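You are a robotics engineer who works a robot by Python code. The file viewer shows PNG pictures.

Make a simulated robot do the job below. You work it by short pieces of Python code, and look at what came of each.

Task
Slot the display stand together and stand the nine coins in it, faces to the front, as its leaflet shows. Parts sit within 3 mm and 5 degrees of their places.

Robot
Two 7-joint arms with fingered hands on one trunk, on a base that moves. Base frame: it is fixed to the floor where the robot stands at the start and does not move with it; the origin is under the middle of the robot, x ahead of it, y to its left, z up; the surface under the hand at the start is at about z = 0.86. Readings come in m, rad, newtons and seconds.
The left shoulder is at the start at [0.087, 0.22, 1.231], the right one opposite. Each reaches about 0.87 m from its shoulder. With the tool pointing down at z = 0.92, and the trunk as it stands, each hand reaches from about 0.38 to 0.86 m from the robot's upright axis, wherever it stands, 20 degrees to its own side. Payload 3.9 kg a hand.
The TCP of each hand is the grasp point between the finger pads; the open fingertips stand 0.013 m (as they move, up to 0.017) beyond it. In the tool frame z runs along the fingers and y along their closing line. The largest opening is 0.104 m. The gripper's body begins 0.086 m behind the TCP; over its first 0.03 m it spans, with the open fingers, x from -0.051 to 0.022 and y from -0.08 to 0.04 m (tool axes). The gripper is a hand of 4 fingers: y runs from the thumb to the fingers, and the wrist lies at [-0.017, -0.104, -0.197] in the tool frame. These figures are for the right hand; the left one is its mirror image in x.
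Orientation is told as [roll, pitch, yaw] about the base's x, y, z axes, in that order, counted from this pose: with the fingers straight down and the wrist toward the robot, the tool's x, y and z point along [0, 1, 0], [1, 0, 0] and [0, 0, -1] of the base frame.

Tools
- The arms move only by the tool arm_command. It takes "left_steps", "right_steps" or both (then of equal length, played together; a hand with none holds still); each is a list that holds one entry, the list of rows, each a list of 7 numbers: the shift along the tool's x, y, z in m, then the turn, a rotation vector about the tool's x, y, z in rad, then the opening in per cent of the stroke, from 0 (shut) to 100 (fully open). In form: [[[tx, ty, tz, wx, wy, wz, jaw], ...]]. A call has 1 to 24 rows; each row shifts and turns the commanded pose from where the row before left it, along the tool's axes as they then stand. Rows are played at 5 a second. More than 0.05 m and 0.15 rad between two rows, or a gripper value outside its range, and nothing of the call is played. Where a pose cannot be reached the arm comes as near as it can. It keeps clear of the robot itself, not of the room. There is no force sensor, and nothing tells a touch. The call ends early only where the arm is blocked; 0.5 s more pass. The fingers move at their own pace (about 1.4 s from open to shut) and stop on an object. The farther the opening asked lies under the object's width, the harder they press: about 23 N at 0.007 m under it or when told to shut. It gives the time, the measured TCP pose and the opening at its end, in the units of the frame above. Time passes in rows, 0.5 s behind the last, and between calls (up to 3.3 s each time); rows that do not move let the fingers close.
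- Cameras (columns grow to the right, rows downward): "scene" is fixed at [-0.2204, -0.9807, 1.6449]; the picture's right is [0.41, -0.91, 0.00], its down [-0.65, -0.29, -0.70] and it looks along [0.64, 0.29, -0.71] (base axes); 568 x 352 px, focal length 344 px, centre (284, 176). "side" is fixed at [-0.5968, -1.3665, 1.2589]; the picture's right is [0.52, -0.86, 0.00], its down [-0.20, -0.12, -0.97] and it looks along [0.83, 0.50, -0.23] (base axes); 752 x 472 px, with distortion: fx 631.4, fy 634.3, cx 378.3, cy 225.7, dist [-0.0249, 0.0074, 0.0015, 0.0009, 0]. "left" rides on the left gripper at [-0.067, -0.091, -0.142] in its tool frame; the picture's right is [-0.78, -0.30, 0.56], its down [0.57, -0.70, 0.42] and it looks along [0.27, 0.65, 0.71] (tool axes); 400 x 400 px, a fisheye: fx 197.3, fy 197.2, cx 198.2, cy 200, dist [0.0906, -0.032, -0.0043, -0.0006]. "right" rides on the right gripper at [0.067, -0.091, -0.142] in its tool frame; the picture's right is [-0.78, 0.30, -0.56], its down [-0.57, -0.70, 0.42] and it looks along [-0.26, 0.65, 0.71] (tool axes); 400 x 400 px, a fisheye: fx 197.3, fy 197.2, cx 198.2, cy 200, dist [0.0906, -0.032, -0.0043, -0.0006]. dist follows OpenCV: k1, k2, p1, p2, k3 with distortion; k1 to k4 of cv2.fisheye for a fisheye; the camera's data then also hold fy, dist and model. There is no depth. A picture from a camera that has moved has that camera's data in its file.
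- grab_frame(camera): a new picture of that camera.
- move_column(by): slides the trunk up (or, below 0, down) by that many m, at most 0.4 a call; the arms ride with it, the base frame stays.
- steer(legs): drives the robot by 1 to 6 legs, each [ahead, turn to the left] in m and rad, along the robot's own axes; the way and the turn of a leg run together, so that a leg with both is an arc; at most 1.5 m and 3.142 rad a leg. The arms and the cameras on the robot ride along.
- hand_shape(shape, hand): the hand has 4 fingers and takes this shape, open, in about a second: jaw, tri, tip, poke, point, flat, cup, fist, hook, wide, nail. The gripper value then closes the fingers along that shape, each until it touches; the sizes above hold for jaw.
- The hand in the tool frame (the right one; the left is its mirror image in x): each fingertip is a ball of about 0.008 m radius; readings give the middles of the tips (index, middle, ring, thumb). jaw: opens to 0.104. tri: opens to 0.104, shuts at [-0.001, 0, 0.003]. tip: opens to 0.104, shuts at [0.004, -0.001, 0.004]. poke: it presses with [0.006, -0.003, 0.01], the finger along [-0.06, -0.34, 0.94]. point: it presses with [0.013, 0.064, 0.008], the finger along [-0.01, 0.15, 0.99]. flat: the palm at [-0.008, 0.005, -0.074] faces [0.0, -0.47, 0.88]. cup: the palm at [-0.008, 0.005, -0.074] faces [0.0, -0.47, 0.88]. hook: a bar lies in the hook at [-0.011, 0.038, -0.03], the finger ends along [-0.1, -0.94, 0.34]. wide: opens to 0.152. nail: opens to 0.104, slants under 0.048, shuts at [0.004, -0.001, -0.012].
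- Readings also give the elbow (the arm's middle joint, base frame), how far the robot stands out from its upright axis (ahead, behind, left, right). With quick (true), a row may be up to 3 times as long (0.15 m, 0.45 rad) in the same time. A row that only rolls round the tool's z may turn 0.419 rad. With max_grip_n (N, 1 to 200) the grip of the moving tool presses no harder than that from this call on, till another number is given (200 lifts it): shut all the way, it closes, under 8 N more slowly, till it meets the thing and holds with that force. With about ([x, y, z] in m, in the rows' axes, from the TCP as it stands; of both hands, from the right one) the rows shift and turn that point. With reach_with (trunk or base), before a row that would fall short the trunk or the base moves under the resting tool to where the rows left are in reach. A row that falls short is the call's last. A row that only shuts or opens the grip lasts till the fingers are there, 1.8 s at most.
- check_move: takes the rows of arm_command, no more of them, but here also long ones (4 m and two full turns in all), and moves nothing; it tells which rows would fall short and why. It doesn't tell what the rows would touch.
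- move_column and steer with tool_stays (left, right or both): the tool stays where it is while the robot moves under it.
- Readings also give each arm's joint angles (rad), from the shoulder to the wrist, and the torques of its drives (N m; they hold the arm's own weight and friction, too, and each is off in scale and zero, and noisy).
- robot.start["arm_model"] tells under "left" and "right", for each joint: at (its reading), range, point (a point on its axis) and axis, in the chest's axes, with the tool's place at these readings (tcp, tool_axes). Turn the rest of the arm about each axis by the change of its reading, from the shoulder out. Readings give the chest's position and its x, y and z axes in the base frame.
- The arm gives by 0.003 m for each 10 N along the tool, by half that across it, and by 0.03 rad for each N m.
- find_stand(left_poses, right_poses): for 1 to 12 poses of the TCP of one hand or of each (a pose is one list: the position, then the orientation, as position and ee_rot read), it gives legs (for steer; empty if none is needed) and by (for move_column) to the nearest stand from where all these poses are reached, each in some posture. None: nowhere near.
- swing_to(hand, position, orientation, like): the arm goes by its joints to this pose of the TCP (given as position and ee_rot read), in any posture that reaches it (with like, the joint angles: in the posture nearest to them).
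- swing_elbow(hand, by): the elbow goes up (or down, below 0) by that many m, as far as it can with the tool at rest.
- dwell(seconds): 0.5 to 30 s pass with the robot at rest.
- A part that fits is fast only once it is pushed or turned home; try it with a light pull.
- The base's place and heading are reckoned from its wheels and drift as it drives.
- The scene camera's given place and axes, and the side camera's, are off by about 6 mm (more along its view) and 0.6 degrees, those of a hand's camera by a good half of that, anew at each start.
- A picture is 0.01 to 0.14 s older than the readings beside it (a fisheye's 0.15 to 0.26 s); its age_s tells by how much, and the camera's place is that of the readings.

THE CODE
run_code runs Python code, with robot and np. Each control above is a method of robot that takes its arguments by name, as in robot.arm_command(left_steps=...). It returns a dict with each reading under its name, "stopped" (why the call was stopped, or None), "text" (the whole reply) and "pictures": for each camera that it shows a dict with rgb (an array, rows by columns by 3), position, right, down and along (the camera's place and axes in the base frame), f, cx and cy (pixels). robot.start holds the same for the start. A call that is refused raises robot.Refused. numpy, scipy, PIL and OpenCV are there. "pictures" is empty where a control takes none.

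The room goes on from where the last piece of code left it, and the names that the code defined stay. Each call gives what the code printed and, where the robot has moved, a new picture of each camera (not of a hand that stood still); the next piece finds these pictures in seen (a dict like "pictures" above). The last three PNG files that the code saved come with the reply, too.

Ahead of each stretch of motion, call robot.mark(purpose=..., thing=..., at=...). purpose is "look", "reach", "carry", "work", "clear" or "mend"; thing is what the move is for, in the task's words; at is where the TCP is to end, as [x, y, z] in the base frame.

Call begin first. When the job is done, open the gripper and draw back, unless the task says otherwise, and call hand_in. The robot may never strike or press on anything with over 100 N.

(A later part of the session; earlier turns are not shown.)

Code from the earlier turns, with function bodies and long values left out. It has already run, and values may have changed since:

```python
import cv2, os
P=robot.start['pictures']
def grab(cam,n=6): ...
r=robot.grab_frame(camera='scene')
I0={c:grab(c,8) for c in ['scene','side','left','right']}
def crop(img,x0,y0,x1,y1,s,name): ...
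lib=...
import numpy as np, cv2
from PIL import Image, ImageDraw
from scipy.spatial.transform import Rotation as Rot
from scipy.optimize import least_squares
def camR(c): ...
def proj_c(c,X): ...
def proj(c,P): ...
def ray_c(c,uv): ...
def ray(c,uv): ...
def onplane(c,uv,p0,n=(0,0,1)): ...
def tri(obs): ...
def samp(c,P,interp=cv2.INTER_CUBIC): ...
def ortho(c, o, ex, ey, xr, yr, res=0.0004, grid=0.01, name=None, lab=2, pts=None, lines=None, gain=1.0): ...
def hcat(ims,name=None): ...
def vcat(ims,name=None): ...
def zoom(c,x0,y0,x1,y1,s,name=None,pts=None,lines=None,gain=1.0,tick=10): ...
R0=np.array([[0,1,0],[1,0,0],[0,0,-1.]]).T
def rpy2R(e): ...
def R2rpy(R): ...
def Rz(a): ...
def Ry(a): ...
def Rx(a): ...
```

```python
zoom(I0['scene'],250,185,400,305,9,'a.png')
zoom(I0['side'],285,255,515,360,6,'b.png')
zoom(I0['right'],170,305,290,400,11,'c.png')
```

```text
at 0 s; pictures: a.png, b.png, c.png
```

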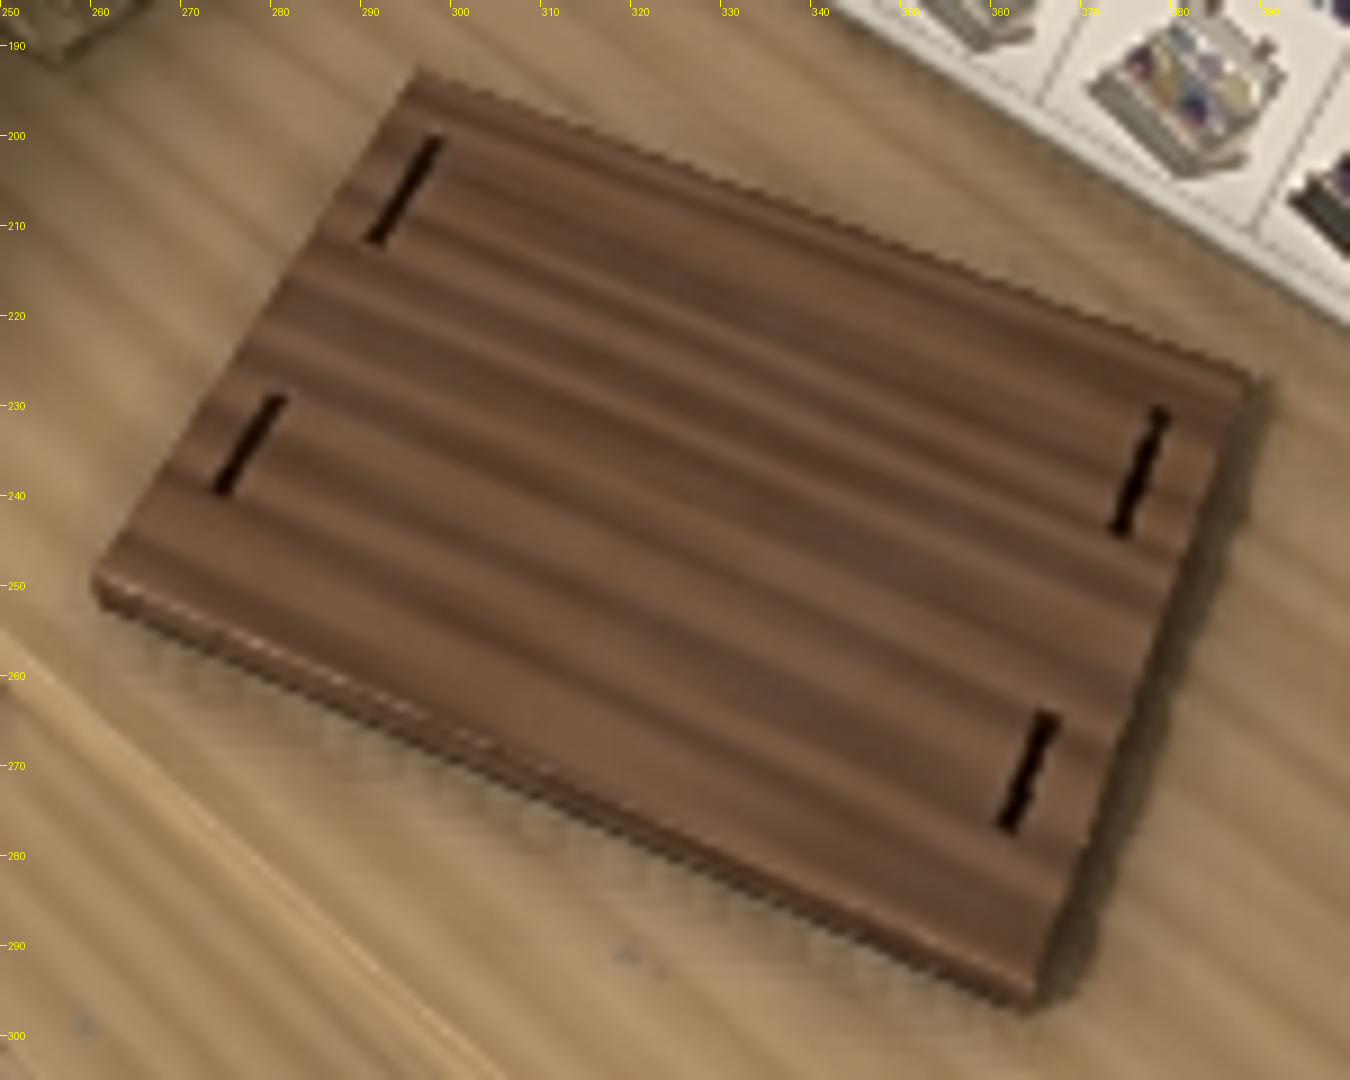

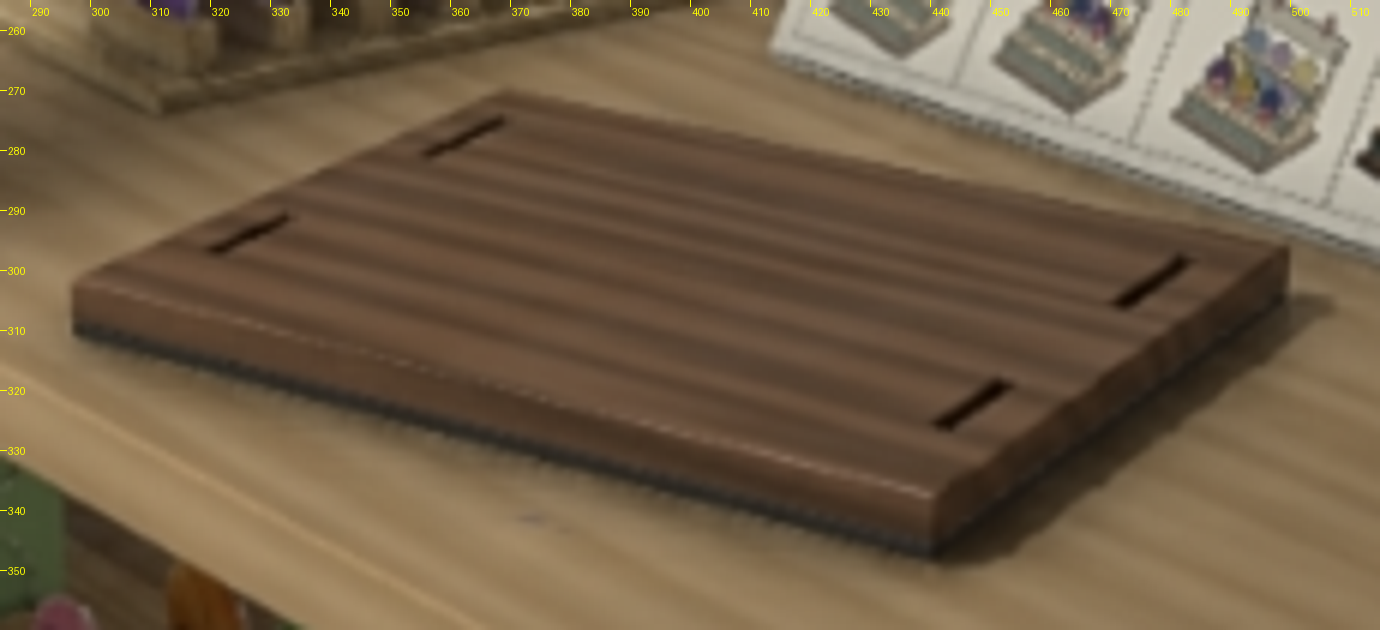

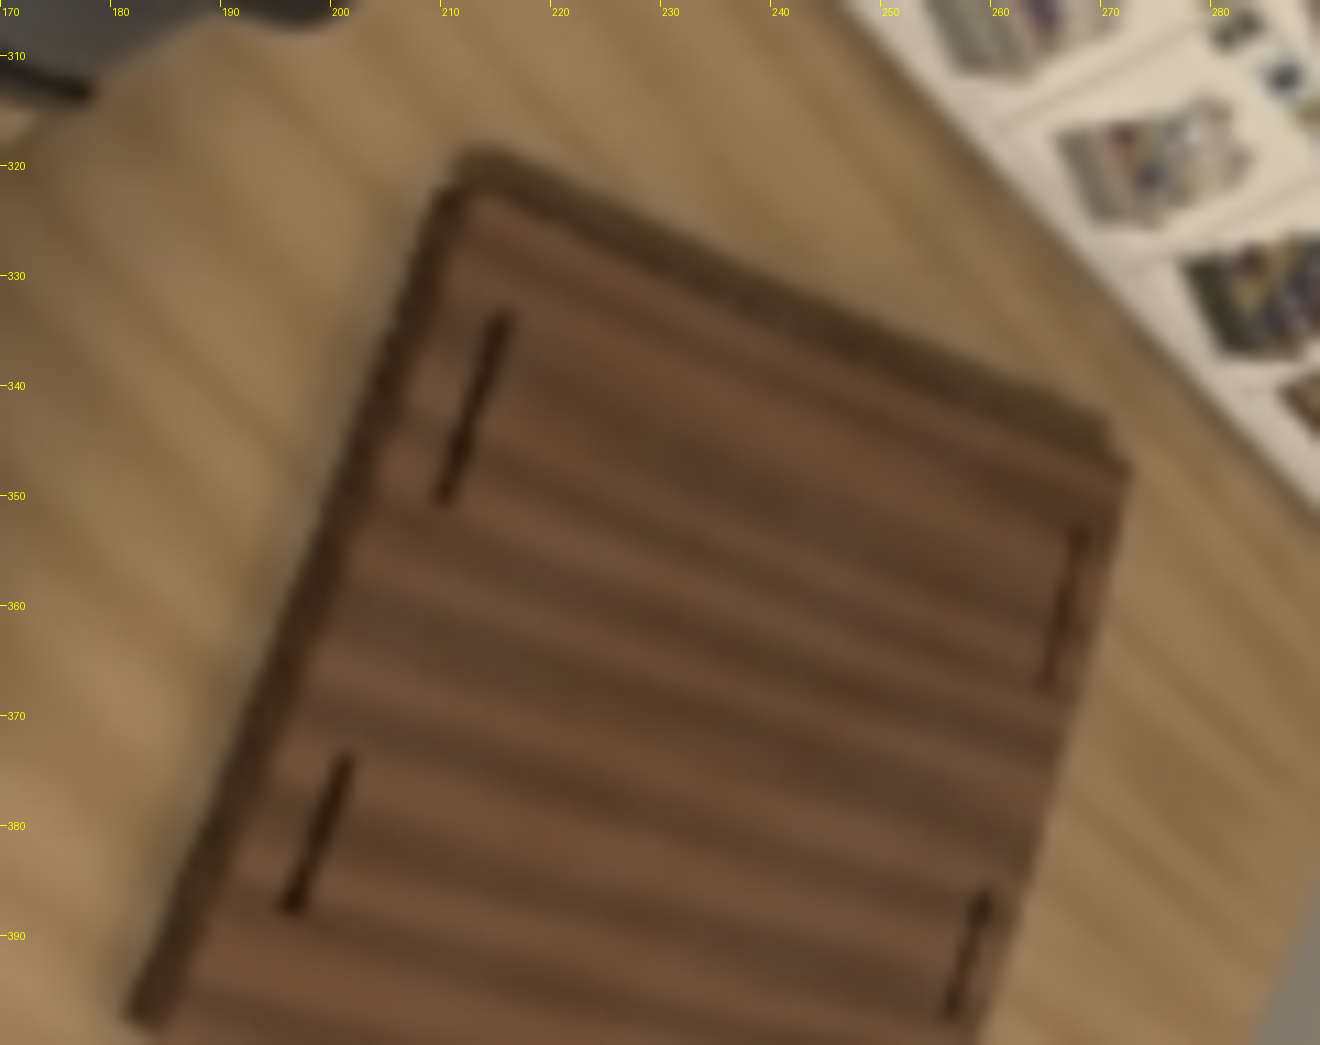

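View /workdir/runs/start0/side0.png

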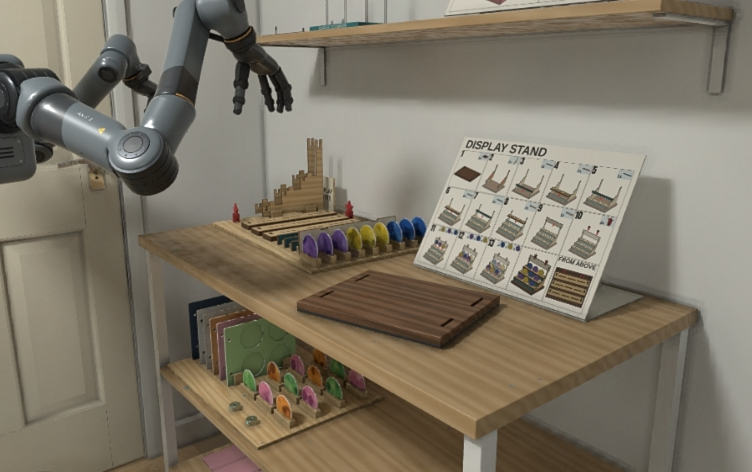

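```python
OB={}
def add(cam,x0,y0,s,**kw):
    for k,(u,v) in kw.items(): OB.setdefault(k,{})[cam]=np.array([x0+u/s,y0+v/s])
add('scene',250,185,9,BL1=(436,138),BL0=(373,244),FL1=(279,396),FL0=(220,494),BR1=(1161,407),BR0=(1119,536),FR1=(1048,712),FR0=(1006,831),cBL=(418,66),cBR=(1255,376),cFR=(1037,985),cFL=(92,570))
add('side',285,255,6,BL1=(503,118),BL0=(424,157),FL1=(288,216),FL0=(211,252),BR1=(1186,257),BR0=(1116,307),FR1=(1006,381),FR0=(937,429),cBL=(505,89),cBR=(1289,245),cFR=(932,497),cFL=(73,284))
add('right',170,305,11,BL1=(503,312),BL0=(442,505),FL1=(344,754),FL0=(291,913),BR1=(1079,525),BR0=(1046,690),FR1=(983,893),FR0=(949,1018),cBL=(468,190),cBR=(1133,464))
add('scene',160,30,8,s1n=(281,715),s1f=(685,524),s2n=(357,791),s2f=(767,587),s3n=(441,857),s3f=(855,645),st1=(169,574),st2=(810,491),A0=(524,78),A1=(549,70),B0=(584,108),B1=(607,98),tFL=(55,683),tFR=(770,1285))
add('right',40,60,6,s1n=(302,651),s1f=(698,513),s2n=(373,792),s2f=(766,618),s3n=(458,919),s3f=(836,714),st1=(216,443),tFL=(77,512),A0=(759,103),A1=(786,103),B0=(813,166),B1=(840,165))
add('left',230,30,7,s1n=(773,1028),s1f=(533,519),s2n=(1012,978),s2f=(713,471),s3f=(864,423),st2=(653,343),tFL=(428,1325),A1=(80,153),B1=(207,95))
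add('side',200,125,6,s1n=(294,584),s2n=(352,618),s3n=(427,650),st1=(212,466),st2=(897,452),A0=(651,79),A1=(676,77),B0=(698,87),B1=(724,85),tFL=(75,585),tFR=(668,878))
add('scene',310,70,6,lTL=(300,70),lTR=(1196,455),lBR=(805,1062),lBL=(63,605),tbBR=(1182,908))
add('side',405,125,6,lTL=(358,71),lTR=(1448,181),lBR=(1082,1165),lBL=(50,828))
add('side',0,0,1,tbBR=(698.5,308))
def adj(c,d):
    c=dict(c); R=camR(c); R=Rot.from_rotvec(d[3:]).as_matrix()@R
    c['position']=c['position']+d[:3]; c['right'],c['down'],c['along']=R.T; return c
cams=['scene','side','right','left']; names=[k for k in OB if len(OB[k])>1]
X0=np.array([tri([(I0[c],uv) for c,uv in OB[k].items()])[0] for k in names])
def res(p):
    C={c:adj(I0[c],p[6*i:6*i+6]) for i,c in enumerate(cams)}; X=p[24:].reshape(-1,3); r=[]
    for k,x in zip(names,X):
        for c,uv in OB[k].items(): r+=list((proj(C[c],x)-uv)/0.35)
    for i,c in enumerate(cams):
        s=1 if i<2 else .55
        r+=list(p[6*i:6*i+3]/(0.005*s))+list(p[6*i+3:6*i+6]/(0.007*s))
    zb=[x[2] for k,x in zip(names,X) if k[:2] in('BL','FL','BR','FR')]; r+=list((zb-np.mean(zb))/0.0003)
    zb=[x[2] for k,x in zip(names,X) if k[0]=='s' and k[1] in '123']; r+=list((zb-np.mean(zb))/0.0003)
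    return np.array(r)
s=least_squares(res,np.r_[np.zeros(24),X0.ravel()],loss='soft_l1')
C0={c:adj(I0[c],s.x[6*i:6*i+6]) for i,c in enumerate(cams)}
print(s.x[:24].reshape(4,6))
X=dict(zip(names,s.x[24:].reshape(-1,3)))
for k in names: print(k,X[k],{c:np.round(proj(C0[c],X[k])-uv,1).tolist() for c,uv in OB[k].items()})
for n,uv in dict(FL=(138.5,236),FR=(476,421)).items(): print(n,onplane(C0['side'],uv,X['tbBR'][2]))
```

```text
[[ 0.0013  0.0075  0.0006  0.0003 -0.0026 -0.0087]
 [-0.0006 -0.001  -0.0025  0.0017  0.0017 -0.0022]
 [-0.0004 -0.0023  0.0035 -0.     -0.0011  0.0022]
 [ 0.0002  0.0008 -0.0021  0.0008  0.0006  0.0011]]
BL1 [ 0.4044 -0.7452  0.8781] {'scene': [-0.1, -0.0], 'side': [0.2, -0.2], 'right': [-0.3, 0.2]}
BL0 [ 0.3556 -0.7448  0.8782] {'scene': [0.3, 0.1], 'side': [-0.3, 0.1], 'right': [0.1, -0.2]}
FL1 [ 0.2898 -0.7398  0.878 ] {'scene': [-0.3, -0.1], 'side': [0.2, -0.2], 'right': [0.0, 0.3]}
FL0 [ 0.2502 -0.7394  0.8782] {'scene': [-0.0, 0.1], 'side': [-0.1, 0.2], 'right': [0.0, -0.2]}
BR1 [ 0.3938 -0.9859  0.878 ] {'scene': [-0.1, -0.1], 'side': [0.1, -0.3], 'right': [0.0, 0.3]}
BR0 [ 0.3429 -0.9852  0.8782] {'scene': [-0.0, 0.0], 'side': [0.0, 0.2], 'right': [-0.2, -0.1]}
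FR1 [ 0.2778 -0.9808  0.8781] {'scene': [0.1, 0.1], 'side': [-0.1, -0.1], 'right': [0.1, -0.1]}
FR0 [ 0.2378 -0.9796  0.8782] {'scene': [0.1, 0.1], 'side': [-0.1, 0.0], 'right': [-0.2, -0.2]}
cBL [ 0.4318 -0.728   0.8772] {'scene': [-0.0, 0.1], 'side': [-0.2, 0.1], 'right': [0.7, -0.2]}
cBR [ 0.4173 -1.0087  0.8779] {'scene': [-0.3, -0.3], 'side': [0.1, 0.2], 'right': [0.2, 0.2]}
cFR [ 0.1978 -0.9974  0.8784] {'scene': [-0.2, 0.1], 'side': [0.1, -0.0]}
cFL [ 0.2138 -0.7165  0.8758] {'scene': [0.4, -0.1], 'side': [-0.2, 0.0]}
s1n [ 0.6163 -0.2425  0.8807] {'scene': [0.0, 0.0], 'right': [-0.2, 0.0], 'left': [-0.0, -0.0], 'side': [0.2, 0.0]}
s1f [ 0.8378 -0.3376  0.8807] {'scene': [0.1, 0.0], 'right': [-0.1, -0.1], 'left': [0.0, 0.0]}
s2n [ 0.5816 -0.307   0.8807] {'scene': [0.1, -0.0], 'right': [-0.2, -0.0], 'left': [0.0, 0.1], 'side': [0.4, -0.0]}
s2f [ 0.803  -0.4022  0.8807] {'scene': [0.1, 0.1], 'right': [-0.2, -0.0], 'left': [-0.0, -0.1]}
s3n [ 0.5566 -0.3675  0.8806] {'scene': [0.2, -0.0], 'right': [0.0, 0.1], 'side': [-0.2, -0.3]}
s3f [ 0.7769 -0.4628  0.8807] {'scene': [0.0, -0.1], 'right': [0.0, 0.1], 'left': [-0.1, 0.1]}
st1 [ 0.6527 -0.1607  0.9183] {'scene': [-0.4, -0.8], 'right': [1.3, 0.1], 'side': [-0.2, 0.2]}
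st2 [ 0.8372 -0.4133  0.919 ] {'scene': [0.6, -0.0], 'left': [-0.0, 0.1], 'side': [-0.2, -0.0]}
A0 [ 0.8794 -0.245   1.0781] {'scene': [-0.0, 0.1], 'right': [0.3, -0.2], 'side': [-0.1, 0.2]}
A1 [ 0.8899 -0.2531  1.0798] {'scene': [0.0, -0.0], 'right': [-0.2, 0.2], 'left': [-0.0, 0.0], 'side': [0.1, -0.3]}
B0 [ 0.861  -0.2872  1.0779] {'scene': [-0.3, 0.3], 'right': [0.4, -0.2], 'side': [0.0, 0.1]}
B1 [ 0.8727 -0.2945  1.0795] {'scene': [0.0, 0.2], 'right': [-0.2, 0.0], 'left': [-0.0, -0.0], 'side': [0.1, -0.3]}
tFL [ 0.6118 -0.112   0.8654] {'scene': [-0.0, -0.2], 'right': [-0.2, -0.1], 'left': [0.1, -0.1], 'side': [0.0, 0.2]}
tFR [ 0.4001 -0.6077  0.8636] {'scene': [-0.1, 0.0], 'side': [0.1, -0.0]}
lTL [ 0.7038 -0.8106  1.1233] {'scene': [-0.2, 0.1], 'side': [0.1, -0.1]}
lTR [ 0.5619 -1.2078  1.1229] {'scene': [0.2, -0.1], 'side': [-0.1, 0.1]}
lBR [ 0.4211 -1.1569  0.8633] {'scene': [-0.1, 0.0], 'side': [0.1, -0.0]}
lBL [ 0.5639 -0.7589  0.8621] {'scene': [0.0, -0.0], 'side': [-0.0, 0.0]}
tbBR [ 0.588  -1.314   0.8582] {'scene': [0.2, -0.1], 'side': [-0.1, 0.1]}
FL [ 0.4286 -0.0331  0.8582]
FR [ 0.0406 -1.1193  0.8582]
at 0 s; pictures: none, as the robot has not moved
```

```python
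ty=np.radians(-23.25); tex=np.array([np.cos(ty),np.sin(ty),0]); tey=np.array([-np.sin(ty),np.cos(ty),0]); ez=np.array([0,0,1.])
tO=np.array([X['tFL'][0],X['tFL'][1],0])
def T2W(p): p=np.asarray(p,float); return tO+p[...,0:1]*tex+p[...,1:2]*tey+p[...,2:3]*ez
def W2T(p): d=np.asarray(p)-tO; return np.stack([d@tex,d@tey,d@ez],-1)
for k in ['s1n','s1f','s2n','s2f','s3n','s3f','st1','st2','A0','A1','B0','B1','tFR']: print(k,W2T(X[k]))
yB=W2T(X['B0'])[1]/2+W2T(X['B1'])[1]/2; yA=W2T(X['A0'])[1]/2+W2T(X['A1'])[1]/2
ims=[ortho(C0[c],T2W([0,yB,0]),tex,ez,(0.09,0.34),(0.85,1.09),res=0.00035,gain=1.3) for c in ['side','right']]
ims2=[ortho(C0[c],T2W([0,yA,0]),tex,ez,(0.09,0.34),(0.85,1.09),res=0.00035,gain=1.3) for c in ['side','right']]
vcat([hcat(ims),hcat(ims2)],'a.png')
lx=X['lBR']-X['lBL']; lw=np.linalg.norm(lx); lx/=lw; ly=X['lTL']-X['lBL']; lh=np.linalg.norm(ly); ly-=lx*(ly@lx); ly/=np.linalg.norm(ly)
ortho(C0['side'],X['lBL'],lx,ly,(0,lw),(0,lh),res=0.00027,grid=0,name='b.png')
ortho(C0['scene'],X['lBL'],lx,ly,(0,lw),(0,lh),res=0.00027,grid=0,name='c.png')
```

```text
s1n [ 0.0556 -0.1181  0.8807]
s1f [ 0.2967 -0.118   0.8807]
s2n [ 0.0492 -0.1911  0.8807]
s2f [ 0.2902 -0.1911  0.8807]
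s3n [ 0.0502 -0.2565  0.8806]
s3f [ 0.2902 -0.2572  0.8807]
st1 [ 0.0568 -0.0286  0.9183]
st2 [ 0.326  -0.1878  0.919 ]
A0 [ 0.2983 -0.0165  1.0781]
A1 [ 0.3112 -0.0198  1.0798]
B0 [ 0.2981 -0.0626  1.0779]
B1 [ 0.3117 -0.0647  1.0795]
tFR [ 0.0012 -0.539   0.8636]
at 0 s; pictures: a.png, b.png, c.png
```

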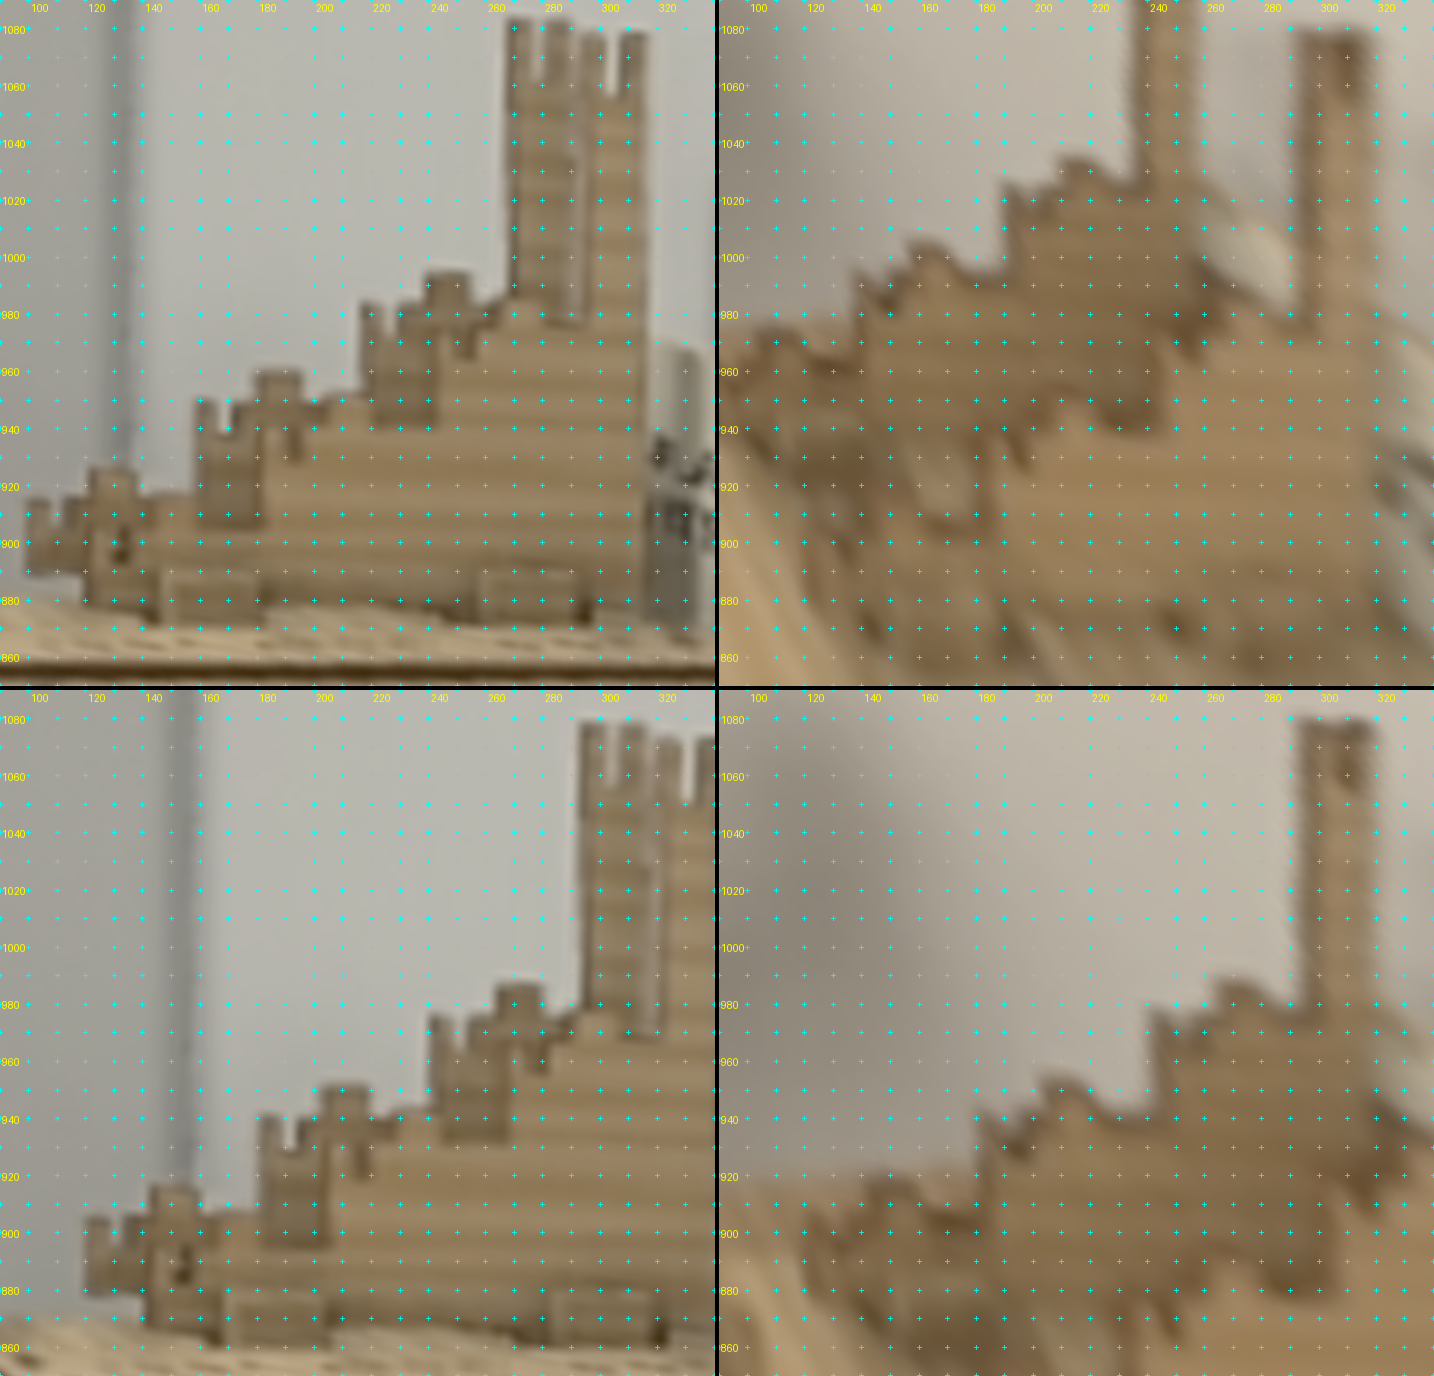

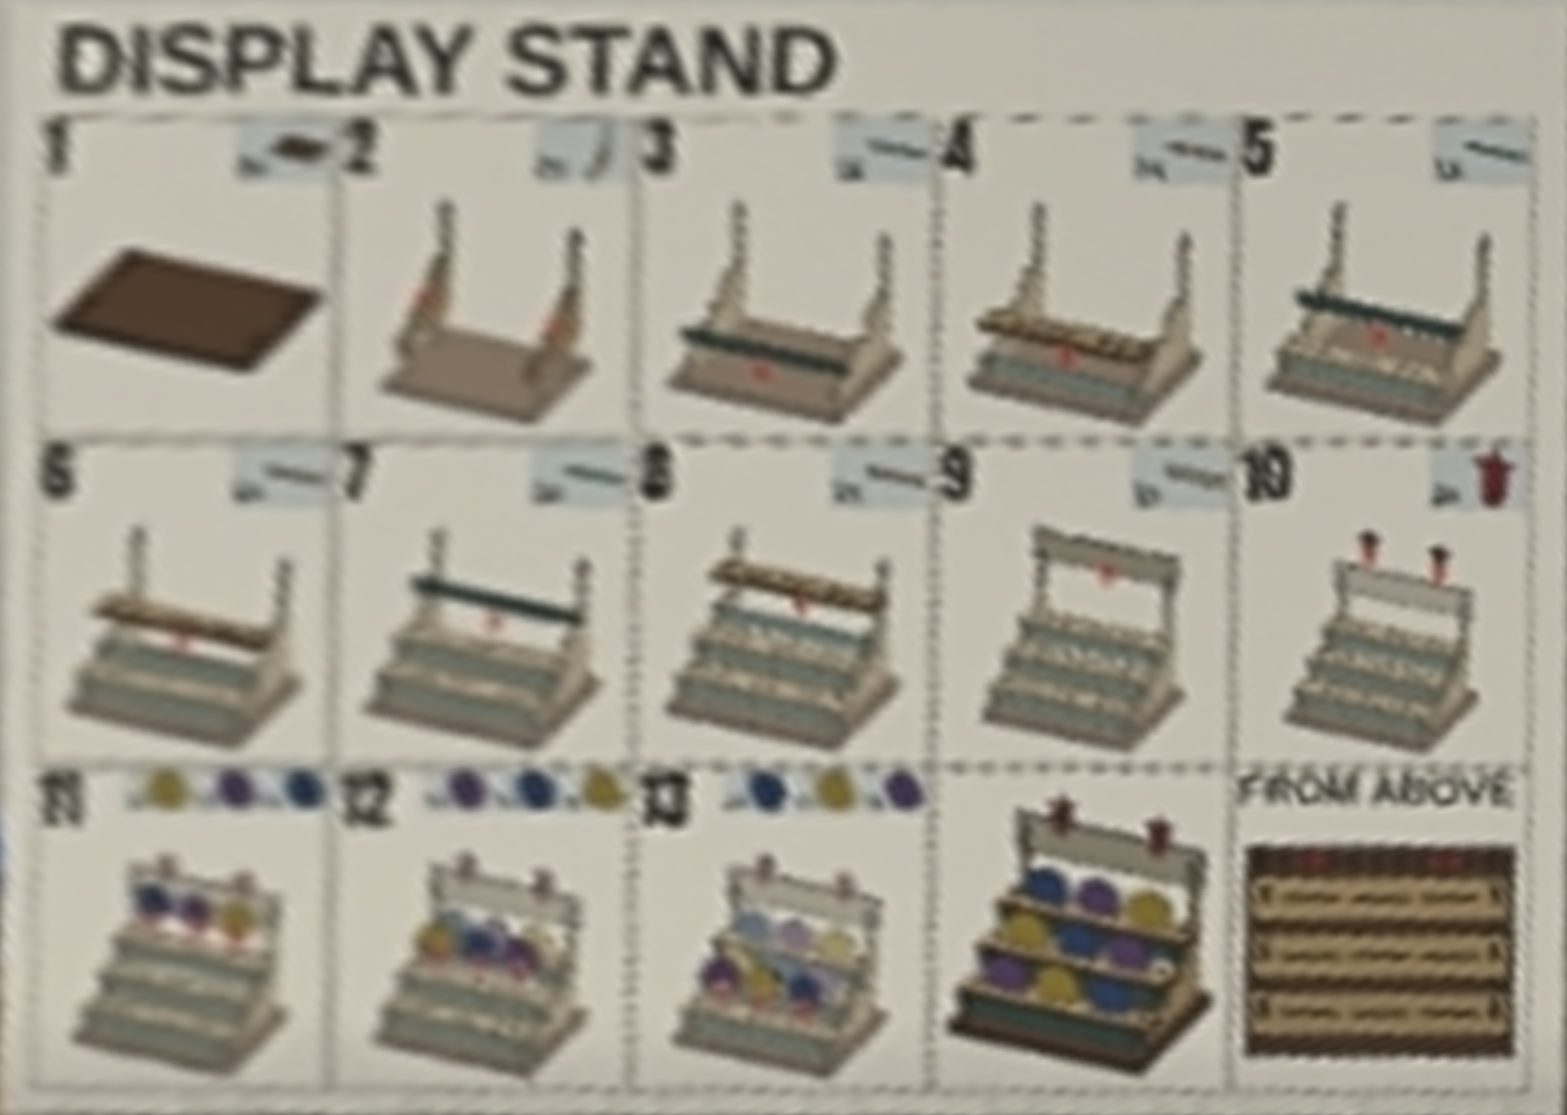

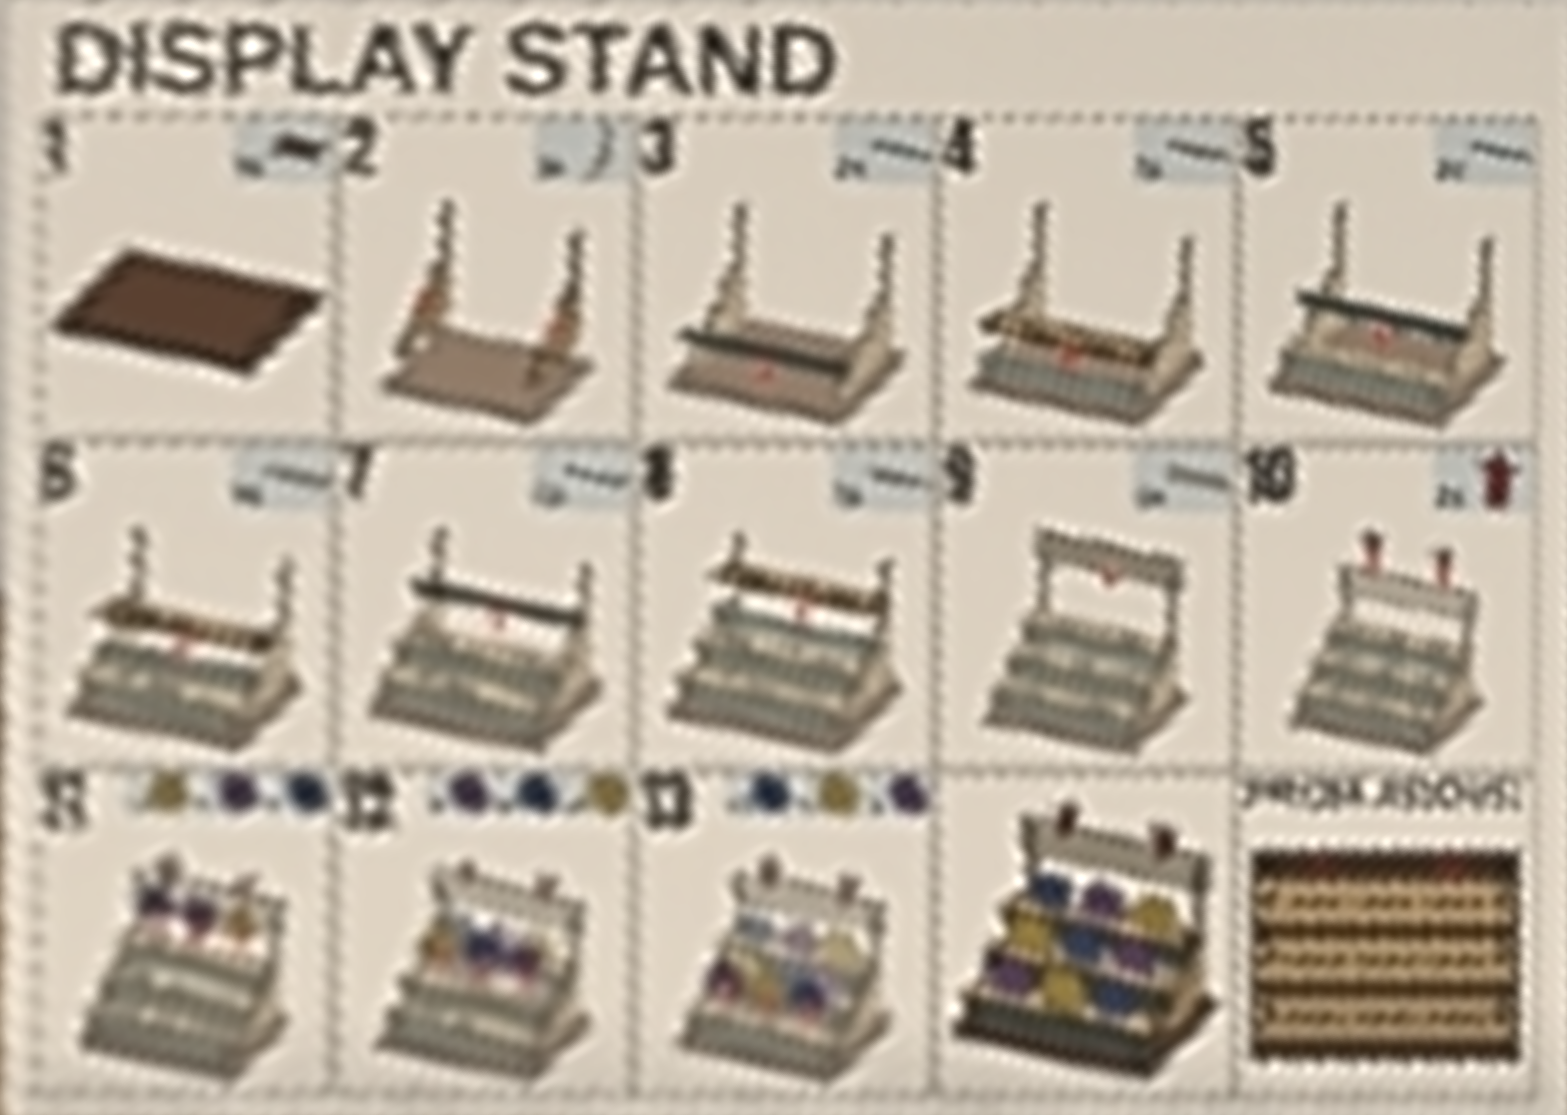

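```python
zoom(C0['scene'],0,0,568,352,2.7,'a.png',gain=1.4,tick=20)
zoom(C0['side'],0,0,752,472,2,'b.png',gain=1.4,tick=20)
hcat([zoom(C0['right'],0,0,400,400,2,gain=1.4,tick=20),zoom(C0['left'],0,0,400,400,2,gain=1.4,tick=20)],'c.png')
```

```text
at 0 s; pictures: a.png, b.png, c.png
```

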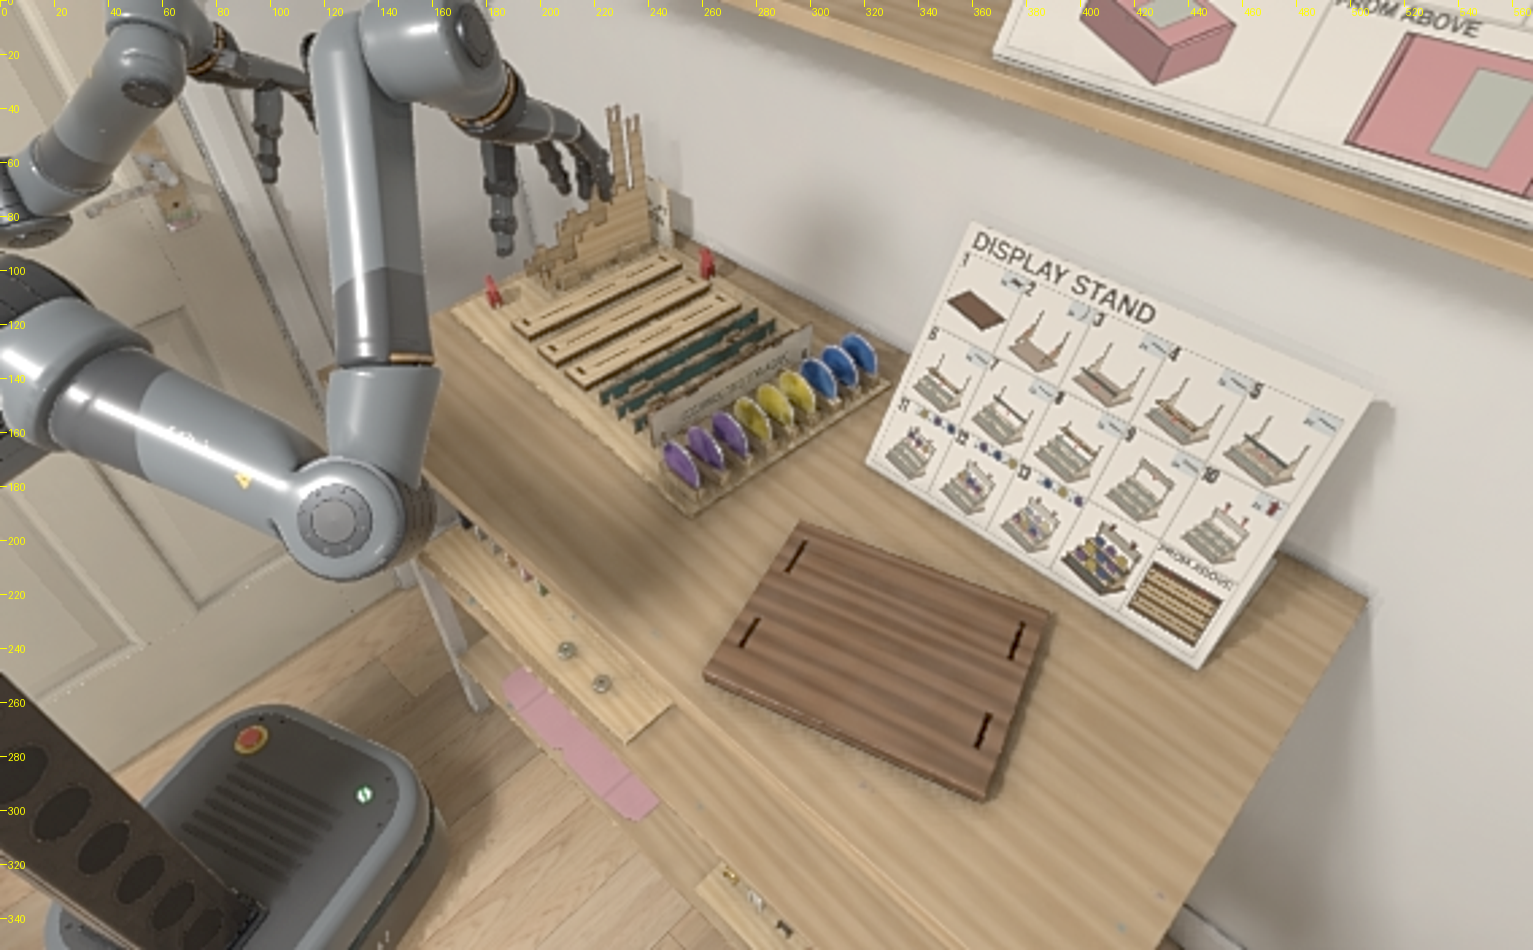

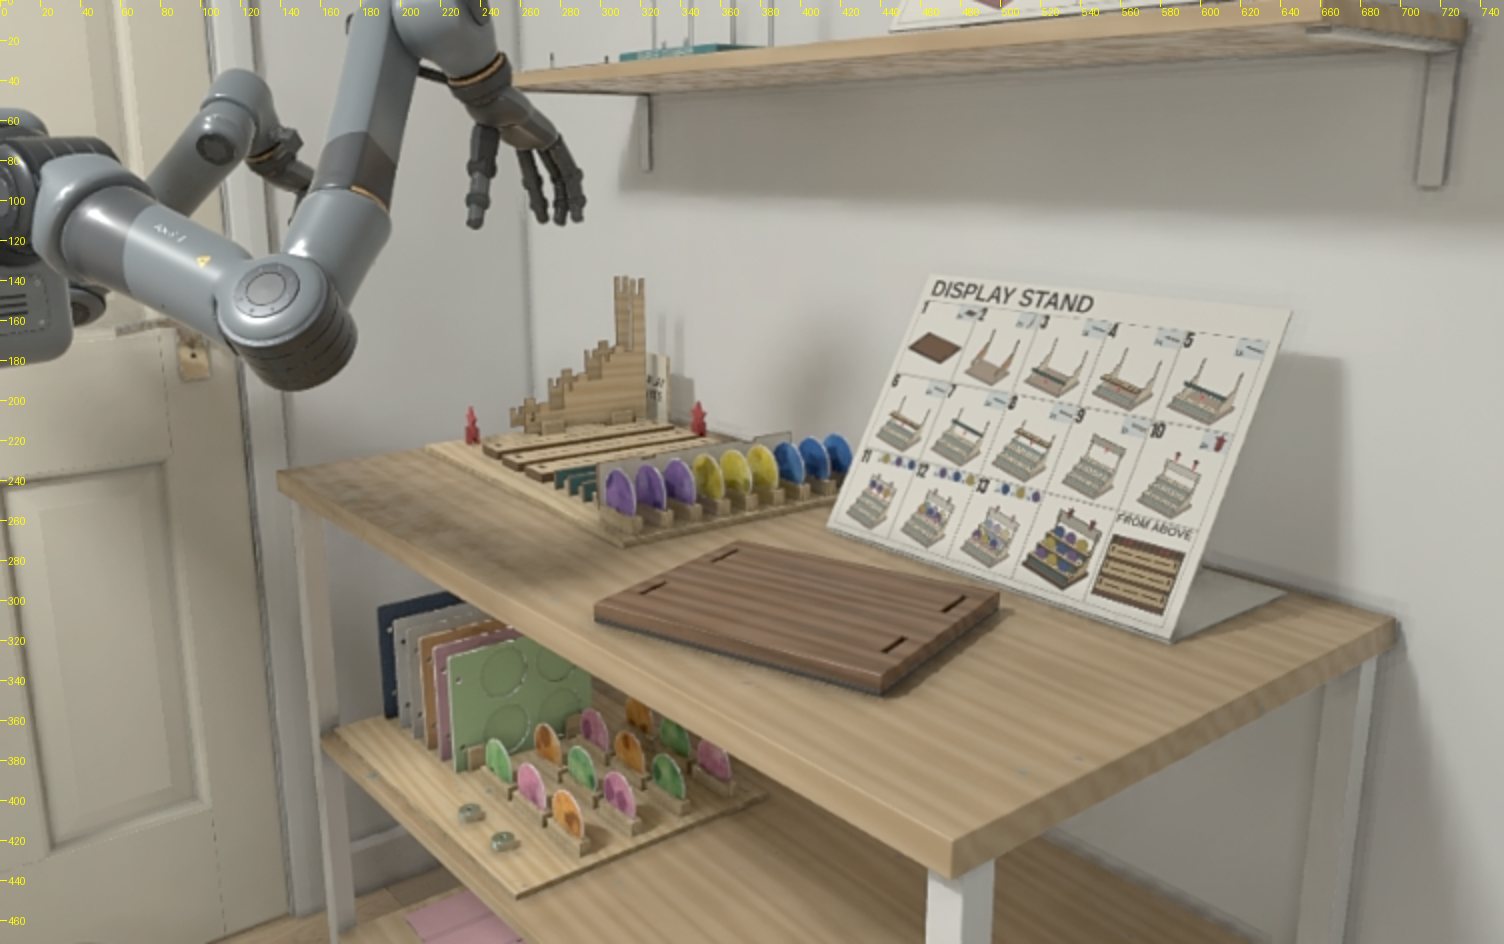

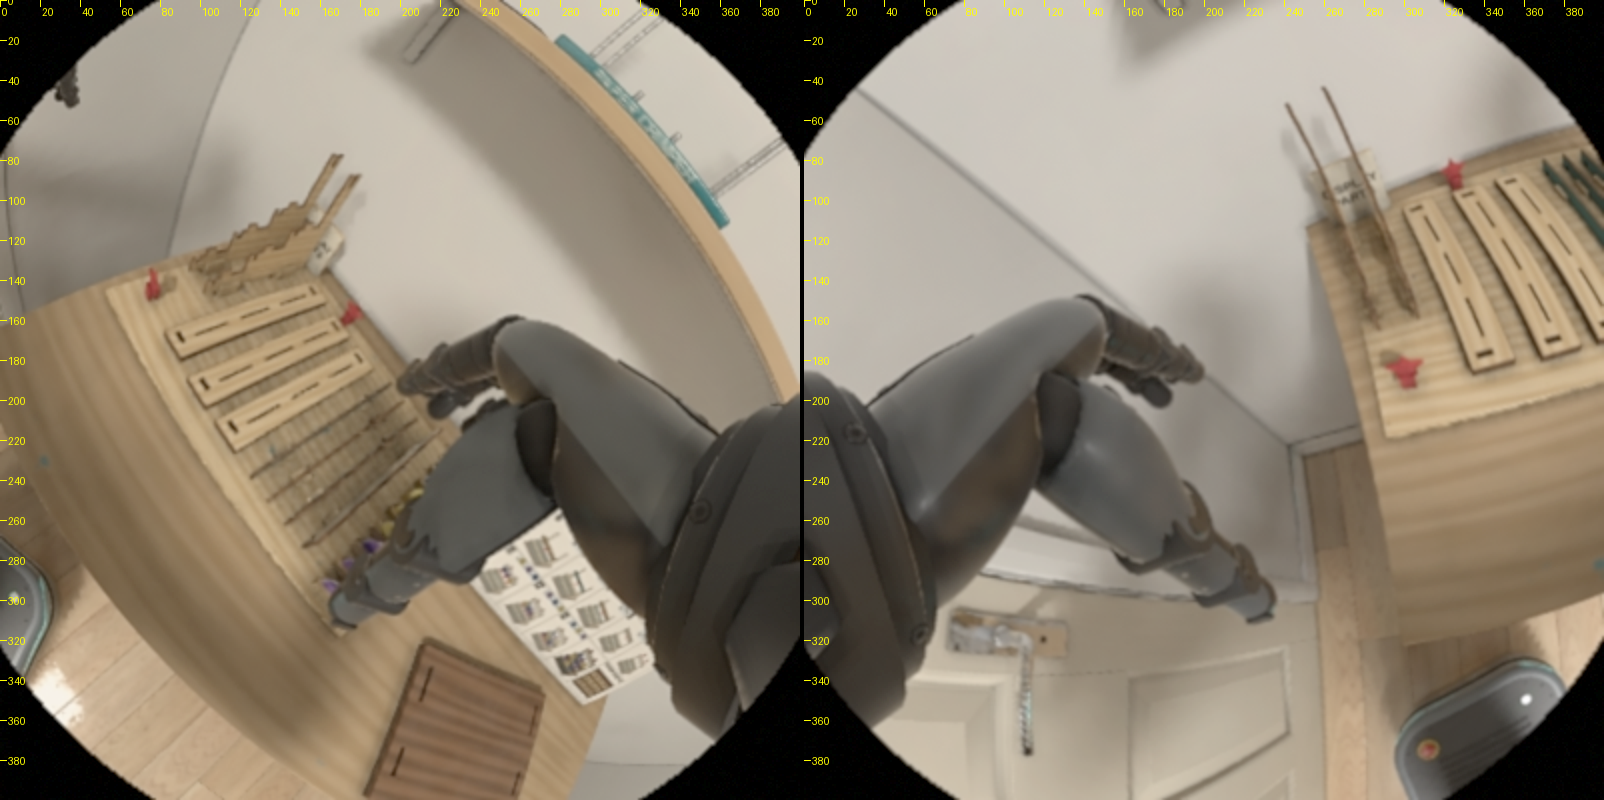

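```python
ta=np.radians(-19.65); dn=np.array([np.cos(ta),np.sin(ta),0]); dl=np.array([-np.sin(ta),np.cos(ta),0])
def W2D(p): p=np.asarray(p); return np.stack([p@dn,p@dl,p[...,2]],-1)
def D2W(p): p=np.asarray(p,float); return p[...,0:1]*dn+p[...,1:2]*dl+p[...,2:3]*ez
sc,sd,rc,lc=[C0[c] for c in cams]
p,e=tri([(sc,np.array([251,740])/2.7),(lc,np.array([1428-804,749])/2)]); print('estop',p,e)
p,e=tri([(sc,np.array([364,795])/2.7),(lc,np.array([1526-804,699])/2),(rc,np.array([14,597])/2)]); print('led',p,e)
zb=p[2]
for uv in [(275,705),(400,765),(415,840),(340,935),(210,735),(60,910)]: print(onplane(sc,np.array(uv)/2.7,zb-0.02))
for uv in [(443,845),(430,800)]: print('low',onplane(sc,np.array(uv)/2.7,0.1))
for uv in [(1560-804,665),(1530-804,657),(1410-804,715),(1395-804,760)]: print('L',onplane(lc,np.array(uv)/2,zb-0.03))
p,e=tri([(sc,np.array([993,58])/2.7),(sd,np.array([890,31])/2)]); print('shelf leaflet corner',W2D(p),e)
p,e=tri([(rc,np.array([410,62])/2),(sd,np.array([646,170])/2)]); print('bracket',W2D(p),e)
p,e=tri([(rc,np.array([557,42])/2),(sd,np.array([621,60])/2)]); print('teal',W2D(p),e)
for uv in [(1325,22),(520,86),(900,60)]:
    for d in (0.78,0.8,0.82,0.84): print(uv,d,W2D(onplane(sd,np.array(uv)/2,dn*d,dn)))
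for uv in [(1530,275),(900,62)]:
    for d in (0.78,0.8,0.82,0.84): print('sc',uv,d,W2D(onplane(sc,np.array(uv)/2.7,dn*d,dn)))
print('wall corner',W2D(onplane(sd,np.array([528,300])/2,dn*1.01,dn)),W2D(onplane(lc,np.array([1302-804,460])/2,0.0)),W2D(onplane(sd,np.array([290,915])/2,0.0)))
p,e=tri([(sc,np.array([88,215])/2.7),(sd,np.array([117,332])/2),(lc,np.array([1027-804,752])/2)]); print('handle',W2D(p),e)
p,e=tri([(sc,np.array([626,742])/2.7),(sd,np.array([519,895])/2)]); print('lower tray',W2D(p),e)
p,e=tri([(sc,np.array([503,683])/2.7),(sd,np.array([407,912])/2)]); print('pink',W2D(p),e)
```

```text
estop [0.146  0.1172 0.246 ] [[ 0.23 -0.  ]
 [-0.08  0.26]]
led [ 0.1452 -0.1203  0.2485] [[ 0.24 -0.07]
 [-0.11  0.15]
 [-0.12  0.14]]
[0.217  0.1444 0.2285]
[ 0.2145 -0.126   0.2285]
[ 0.1237 -0.2293  0.2285]
[-0.032  -0.2203  0.2285]
[0.1293 0.2018 0.2285]
[-0.1703  0.1794  0.2285]
low [ 0.1669 -0.2103  0.1   ]
low [ 0.2223 -0.14    0.1   ]
L [ 0.1617 -0.2218  0.2185]
L [ 0.2228 -0.1695  0.2185]
L [0.2391 0.1279 0.2185]
L [0.1446 0.2025 0.2185]
shelf leaflet corner [ 0.7773 -0.6127  1.3638] [[ 0.89 -0.34]
 [-0.79  0.42]]
bracket [0.9893 0.0978 1.2297] [[-0.46  0.36]
 [ 0.21 -0.55]]
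teal [ 0.8103 -0.1112  1.3664] [[ 0.04 -0.04]
 [ 0.    0.07]]
(1325, 22) 0.78 [ 0.78   -1.034   1.3427]
(1325, 22) 0.8 [ 0.8    -1.0237  1.3446]
(1325, 22) 0.82 [ 0.82   -1.0133  1.3466]
(1325, 22) 0.84 [ 0.84   -1.003   1.3485]
(520, 86) 0.78 [0.78   0.0927 1.3426]
(520, 86) 0.8 [0.8    0.1285 1.3446]
(520, 86) 0.82 [0.82   0.1643 1.3465]
(520, 86) 0.84 [0.84   0.2002 1.3485]
(900, 60) 0.78 [ 0.78   -0.6259  1.3379]
(900, 60) 0.8 [ 0.8    -0.6063  1.3398]
(900, 60) 0.82 [ 0.82   -0.5868  1.3416]
(900, 60) 0.84 [ 0.84   -0.5672  1.3435]
sc (1530, 275) 0.78 [ 0.78   -0.994   1.3365]
sc (1530, 275) 0.8 [ 0.8    -0.9941  1.3272]
sc (1530, 275) 0.82 [ 0.82   -0.9942  1.3178]
sc (1530, 275) 0.84 [ 0.84   -0.9943  1.3084]
sc (900, 62) 0.78 [ 0.78   -0.5216  1.3349]
sc (900, 62) 0.8 [ 0.8    -0.5074  1.3255]
sc (900, 62) 0.82 [ 0.82   -0.4931  1.3161]
sc (900, 62) 0.84 [ 0.84   -0.4789  1.3067]
wall corner [1.01   0.5078 0.9983] [0.9732 0.4712 0.    ] [0.4858 0.4832 0.    ]
handle [0.3131 0.4305 1.0143] [[ 0.18 -0.43]
 [-0.28  0.05]
 [ 0.17 -0.03]]
lower tray [ 0.4496 -0.421   0.502 ] [[ 0.46 -0.14]
 [-0.28  0.03]]
pink [ 0.4448 -0.1144  0.3274] [[ 4.09 -1.17]
 [-2.45  0.11]]
at 0 s; pictures: none, as the robot has not moved
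```

```python
AM=robot.start['arm_model']
def fk(hand,q,full=False):
    m=AM[hand]; R=np.eye(3); t=np.zeros(3); pts=[]; axs=[]
    for i in range(7):
        a=np.array(m['axis'][i]); a=a/np.linalg.norm(a); p=np.array(m['point'][i])
        pts.append(R@p+t); axs.append(R@a)
        Ri=cv2.Rodrigues(a*(q[i]-m['at'][i]))[0]; t=R@(p-Ri@p)+t; R=R@Ri
    P=R@np.array(m['tcp'])+t; Rt=R@np.array(m['tool_axes']).T
    return (P,Rt,np.array(pts),np.array(axs)) if full else (P,Rt)
def ik(hand,P,R,q0,qn=None,it=60):
    lo,hi=np.array(AM[hand]['range']).T; q=np.array(q0,float)
    for k in range(it):
        p,r,pts,axs=fk(hand,q,True)
        e=np.r_[P-p,0.3*cv2.Rodrigues(R@r.T)[0].ravel()]
        J=np.r_[np.cross(axs,p-pts).T,0.3*axs.T]
        Ji=J.T@np.linalg.inv(J@J.T+1e-4*np.eye(6))
        dq=Ji@e
        if qn is not None and k<it-10: dq+=(np.eye(7)-Ji@J)@(qn-q)*0.15
        n=np.abs(dq).max(); q=np.clip(q+dq*min(1,0.3/(n+1e-9)),lo+0.03,hi-0.03)
    return q,np.linalg.norm(e)
m=AM['right']; pts=np.array(m['point']); axs=np.array(m['axis'])
def inter(idx):
    A=sum(np.eye(3)-np.outer(axs[i],axs[i]) for i in idx); b=sum((np.eye(3)-np.outer(axs[i],axs[i]))@pts[i] for i in idx); p=np.linalg.solve(A,b)
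    return p,[np.linalg.norm(np.cross(p-pts[i],axs[i])) for i in idx]
print(inter([0,1,2]),inter([4,5,6]))
S=inter([0,1,2])[0]
for q4 in [0.035,0.2,0.4,0.6,0.8,1.0,1.5,2.0,2.5]:
    q=np.array(m['at']); q[3]=q4; print(q4,np.linalg.norm(fk('right',q,True)[2][5]-S))
by=np.arctan2(*(X['BL1']+X['BR1']-X['FL0']-X['FR0'])[[1,0]]); print(np.degrees(by), np.degrees(np.arctan2(*(X['BL1']+X['FL0']-X['BR1']-X['FR0'])[[1,0]]))-90)
by=np.radians(-2.6); bO=(X['cBL']+X['cBR']+X['cFL']+X['cFR'])/4; bO[2]=0
def B2W(p): return bO+np.asarray(p,float)@Rz(by).T
def W2B(p): return (np.asarray(p)-bO)@Rz(by)
for k in ['FL0','FL1','BL0','BL1','FR0','FR1','BR0','BR1','cFL','cBR']: print(k,W2B(X[k]))
def toolR(yaw,tilt=0,pitch=0):
    # tilt about the closing line (tool y): + sends the wrist toward tool +x ; pitch about tool x
    return Rz(yaw)@R0@Ry(-tilt)@Rx(pitch)
wr=np.array([-0.017,-0.104,-0.197])
print(toolR(ty+np.pi/2,0.5)@wr)
```

```text
(array([ 0.0701, -0.2175,  0.0075]), [np.float64(0.011940373043317657), np.float64(0.009143690493917968), np.float64(0.004440348030955774)]) (array([ 0.318 , -0.4364,  0.1575]), [np.float64(0.03077874347383363), np.float64(5.043760534218623e-05), np.float64(0.030777831778511296)])
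0.035 0.6428563068904766
0.2 0.6489436610068701
0.4 0.6504457739506855
0.6 0.6454961580226625
0.8 0.634145372255828
1.0 0.6165094951755077
1.5 0.5462645581148736
2.0 0.44257310413331025
2.5 0.3123872847115142
-2.2343912965890627 -2.746675849611023
FL0 [-0.0705  0.1202  0.8782]
FL1 [-0.0309  0.1216  0.878 ]
BL0 [0.035  0.1195 0.8782]
BL1 [0.0838 0.1213 0.8781]
FR0 [-0.072  -0.1203  0.8782]
FR1 [-0.032  -0.1197  0.8781]
BR0 [ 0.0332 -0.1211  0.8782]
BR1 [ 0.0841 -0.1195  0.878 ]
cFL [-0.1079  0.1414  0.8758]
cBR [ 0.1087 -0.1413  0.8779]
[-0.1141 -0.0642  0.181 ]
at 0 s; pictures: none, as the robot has not moved
```

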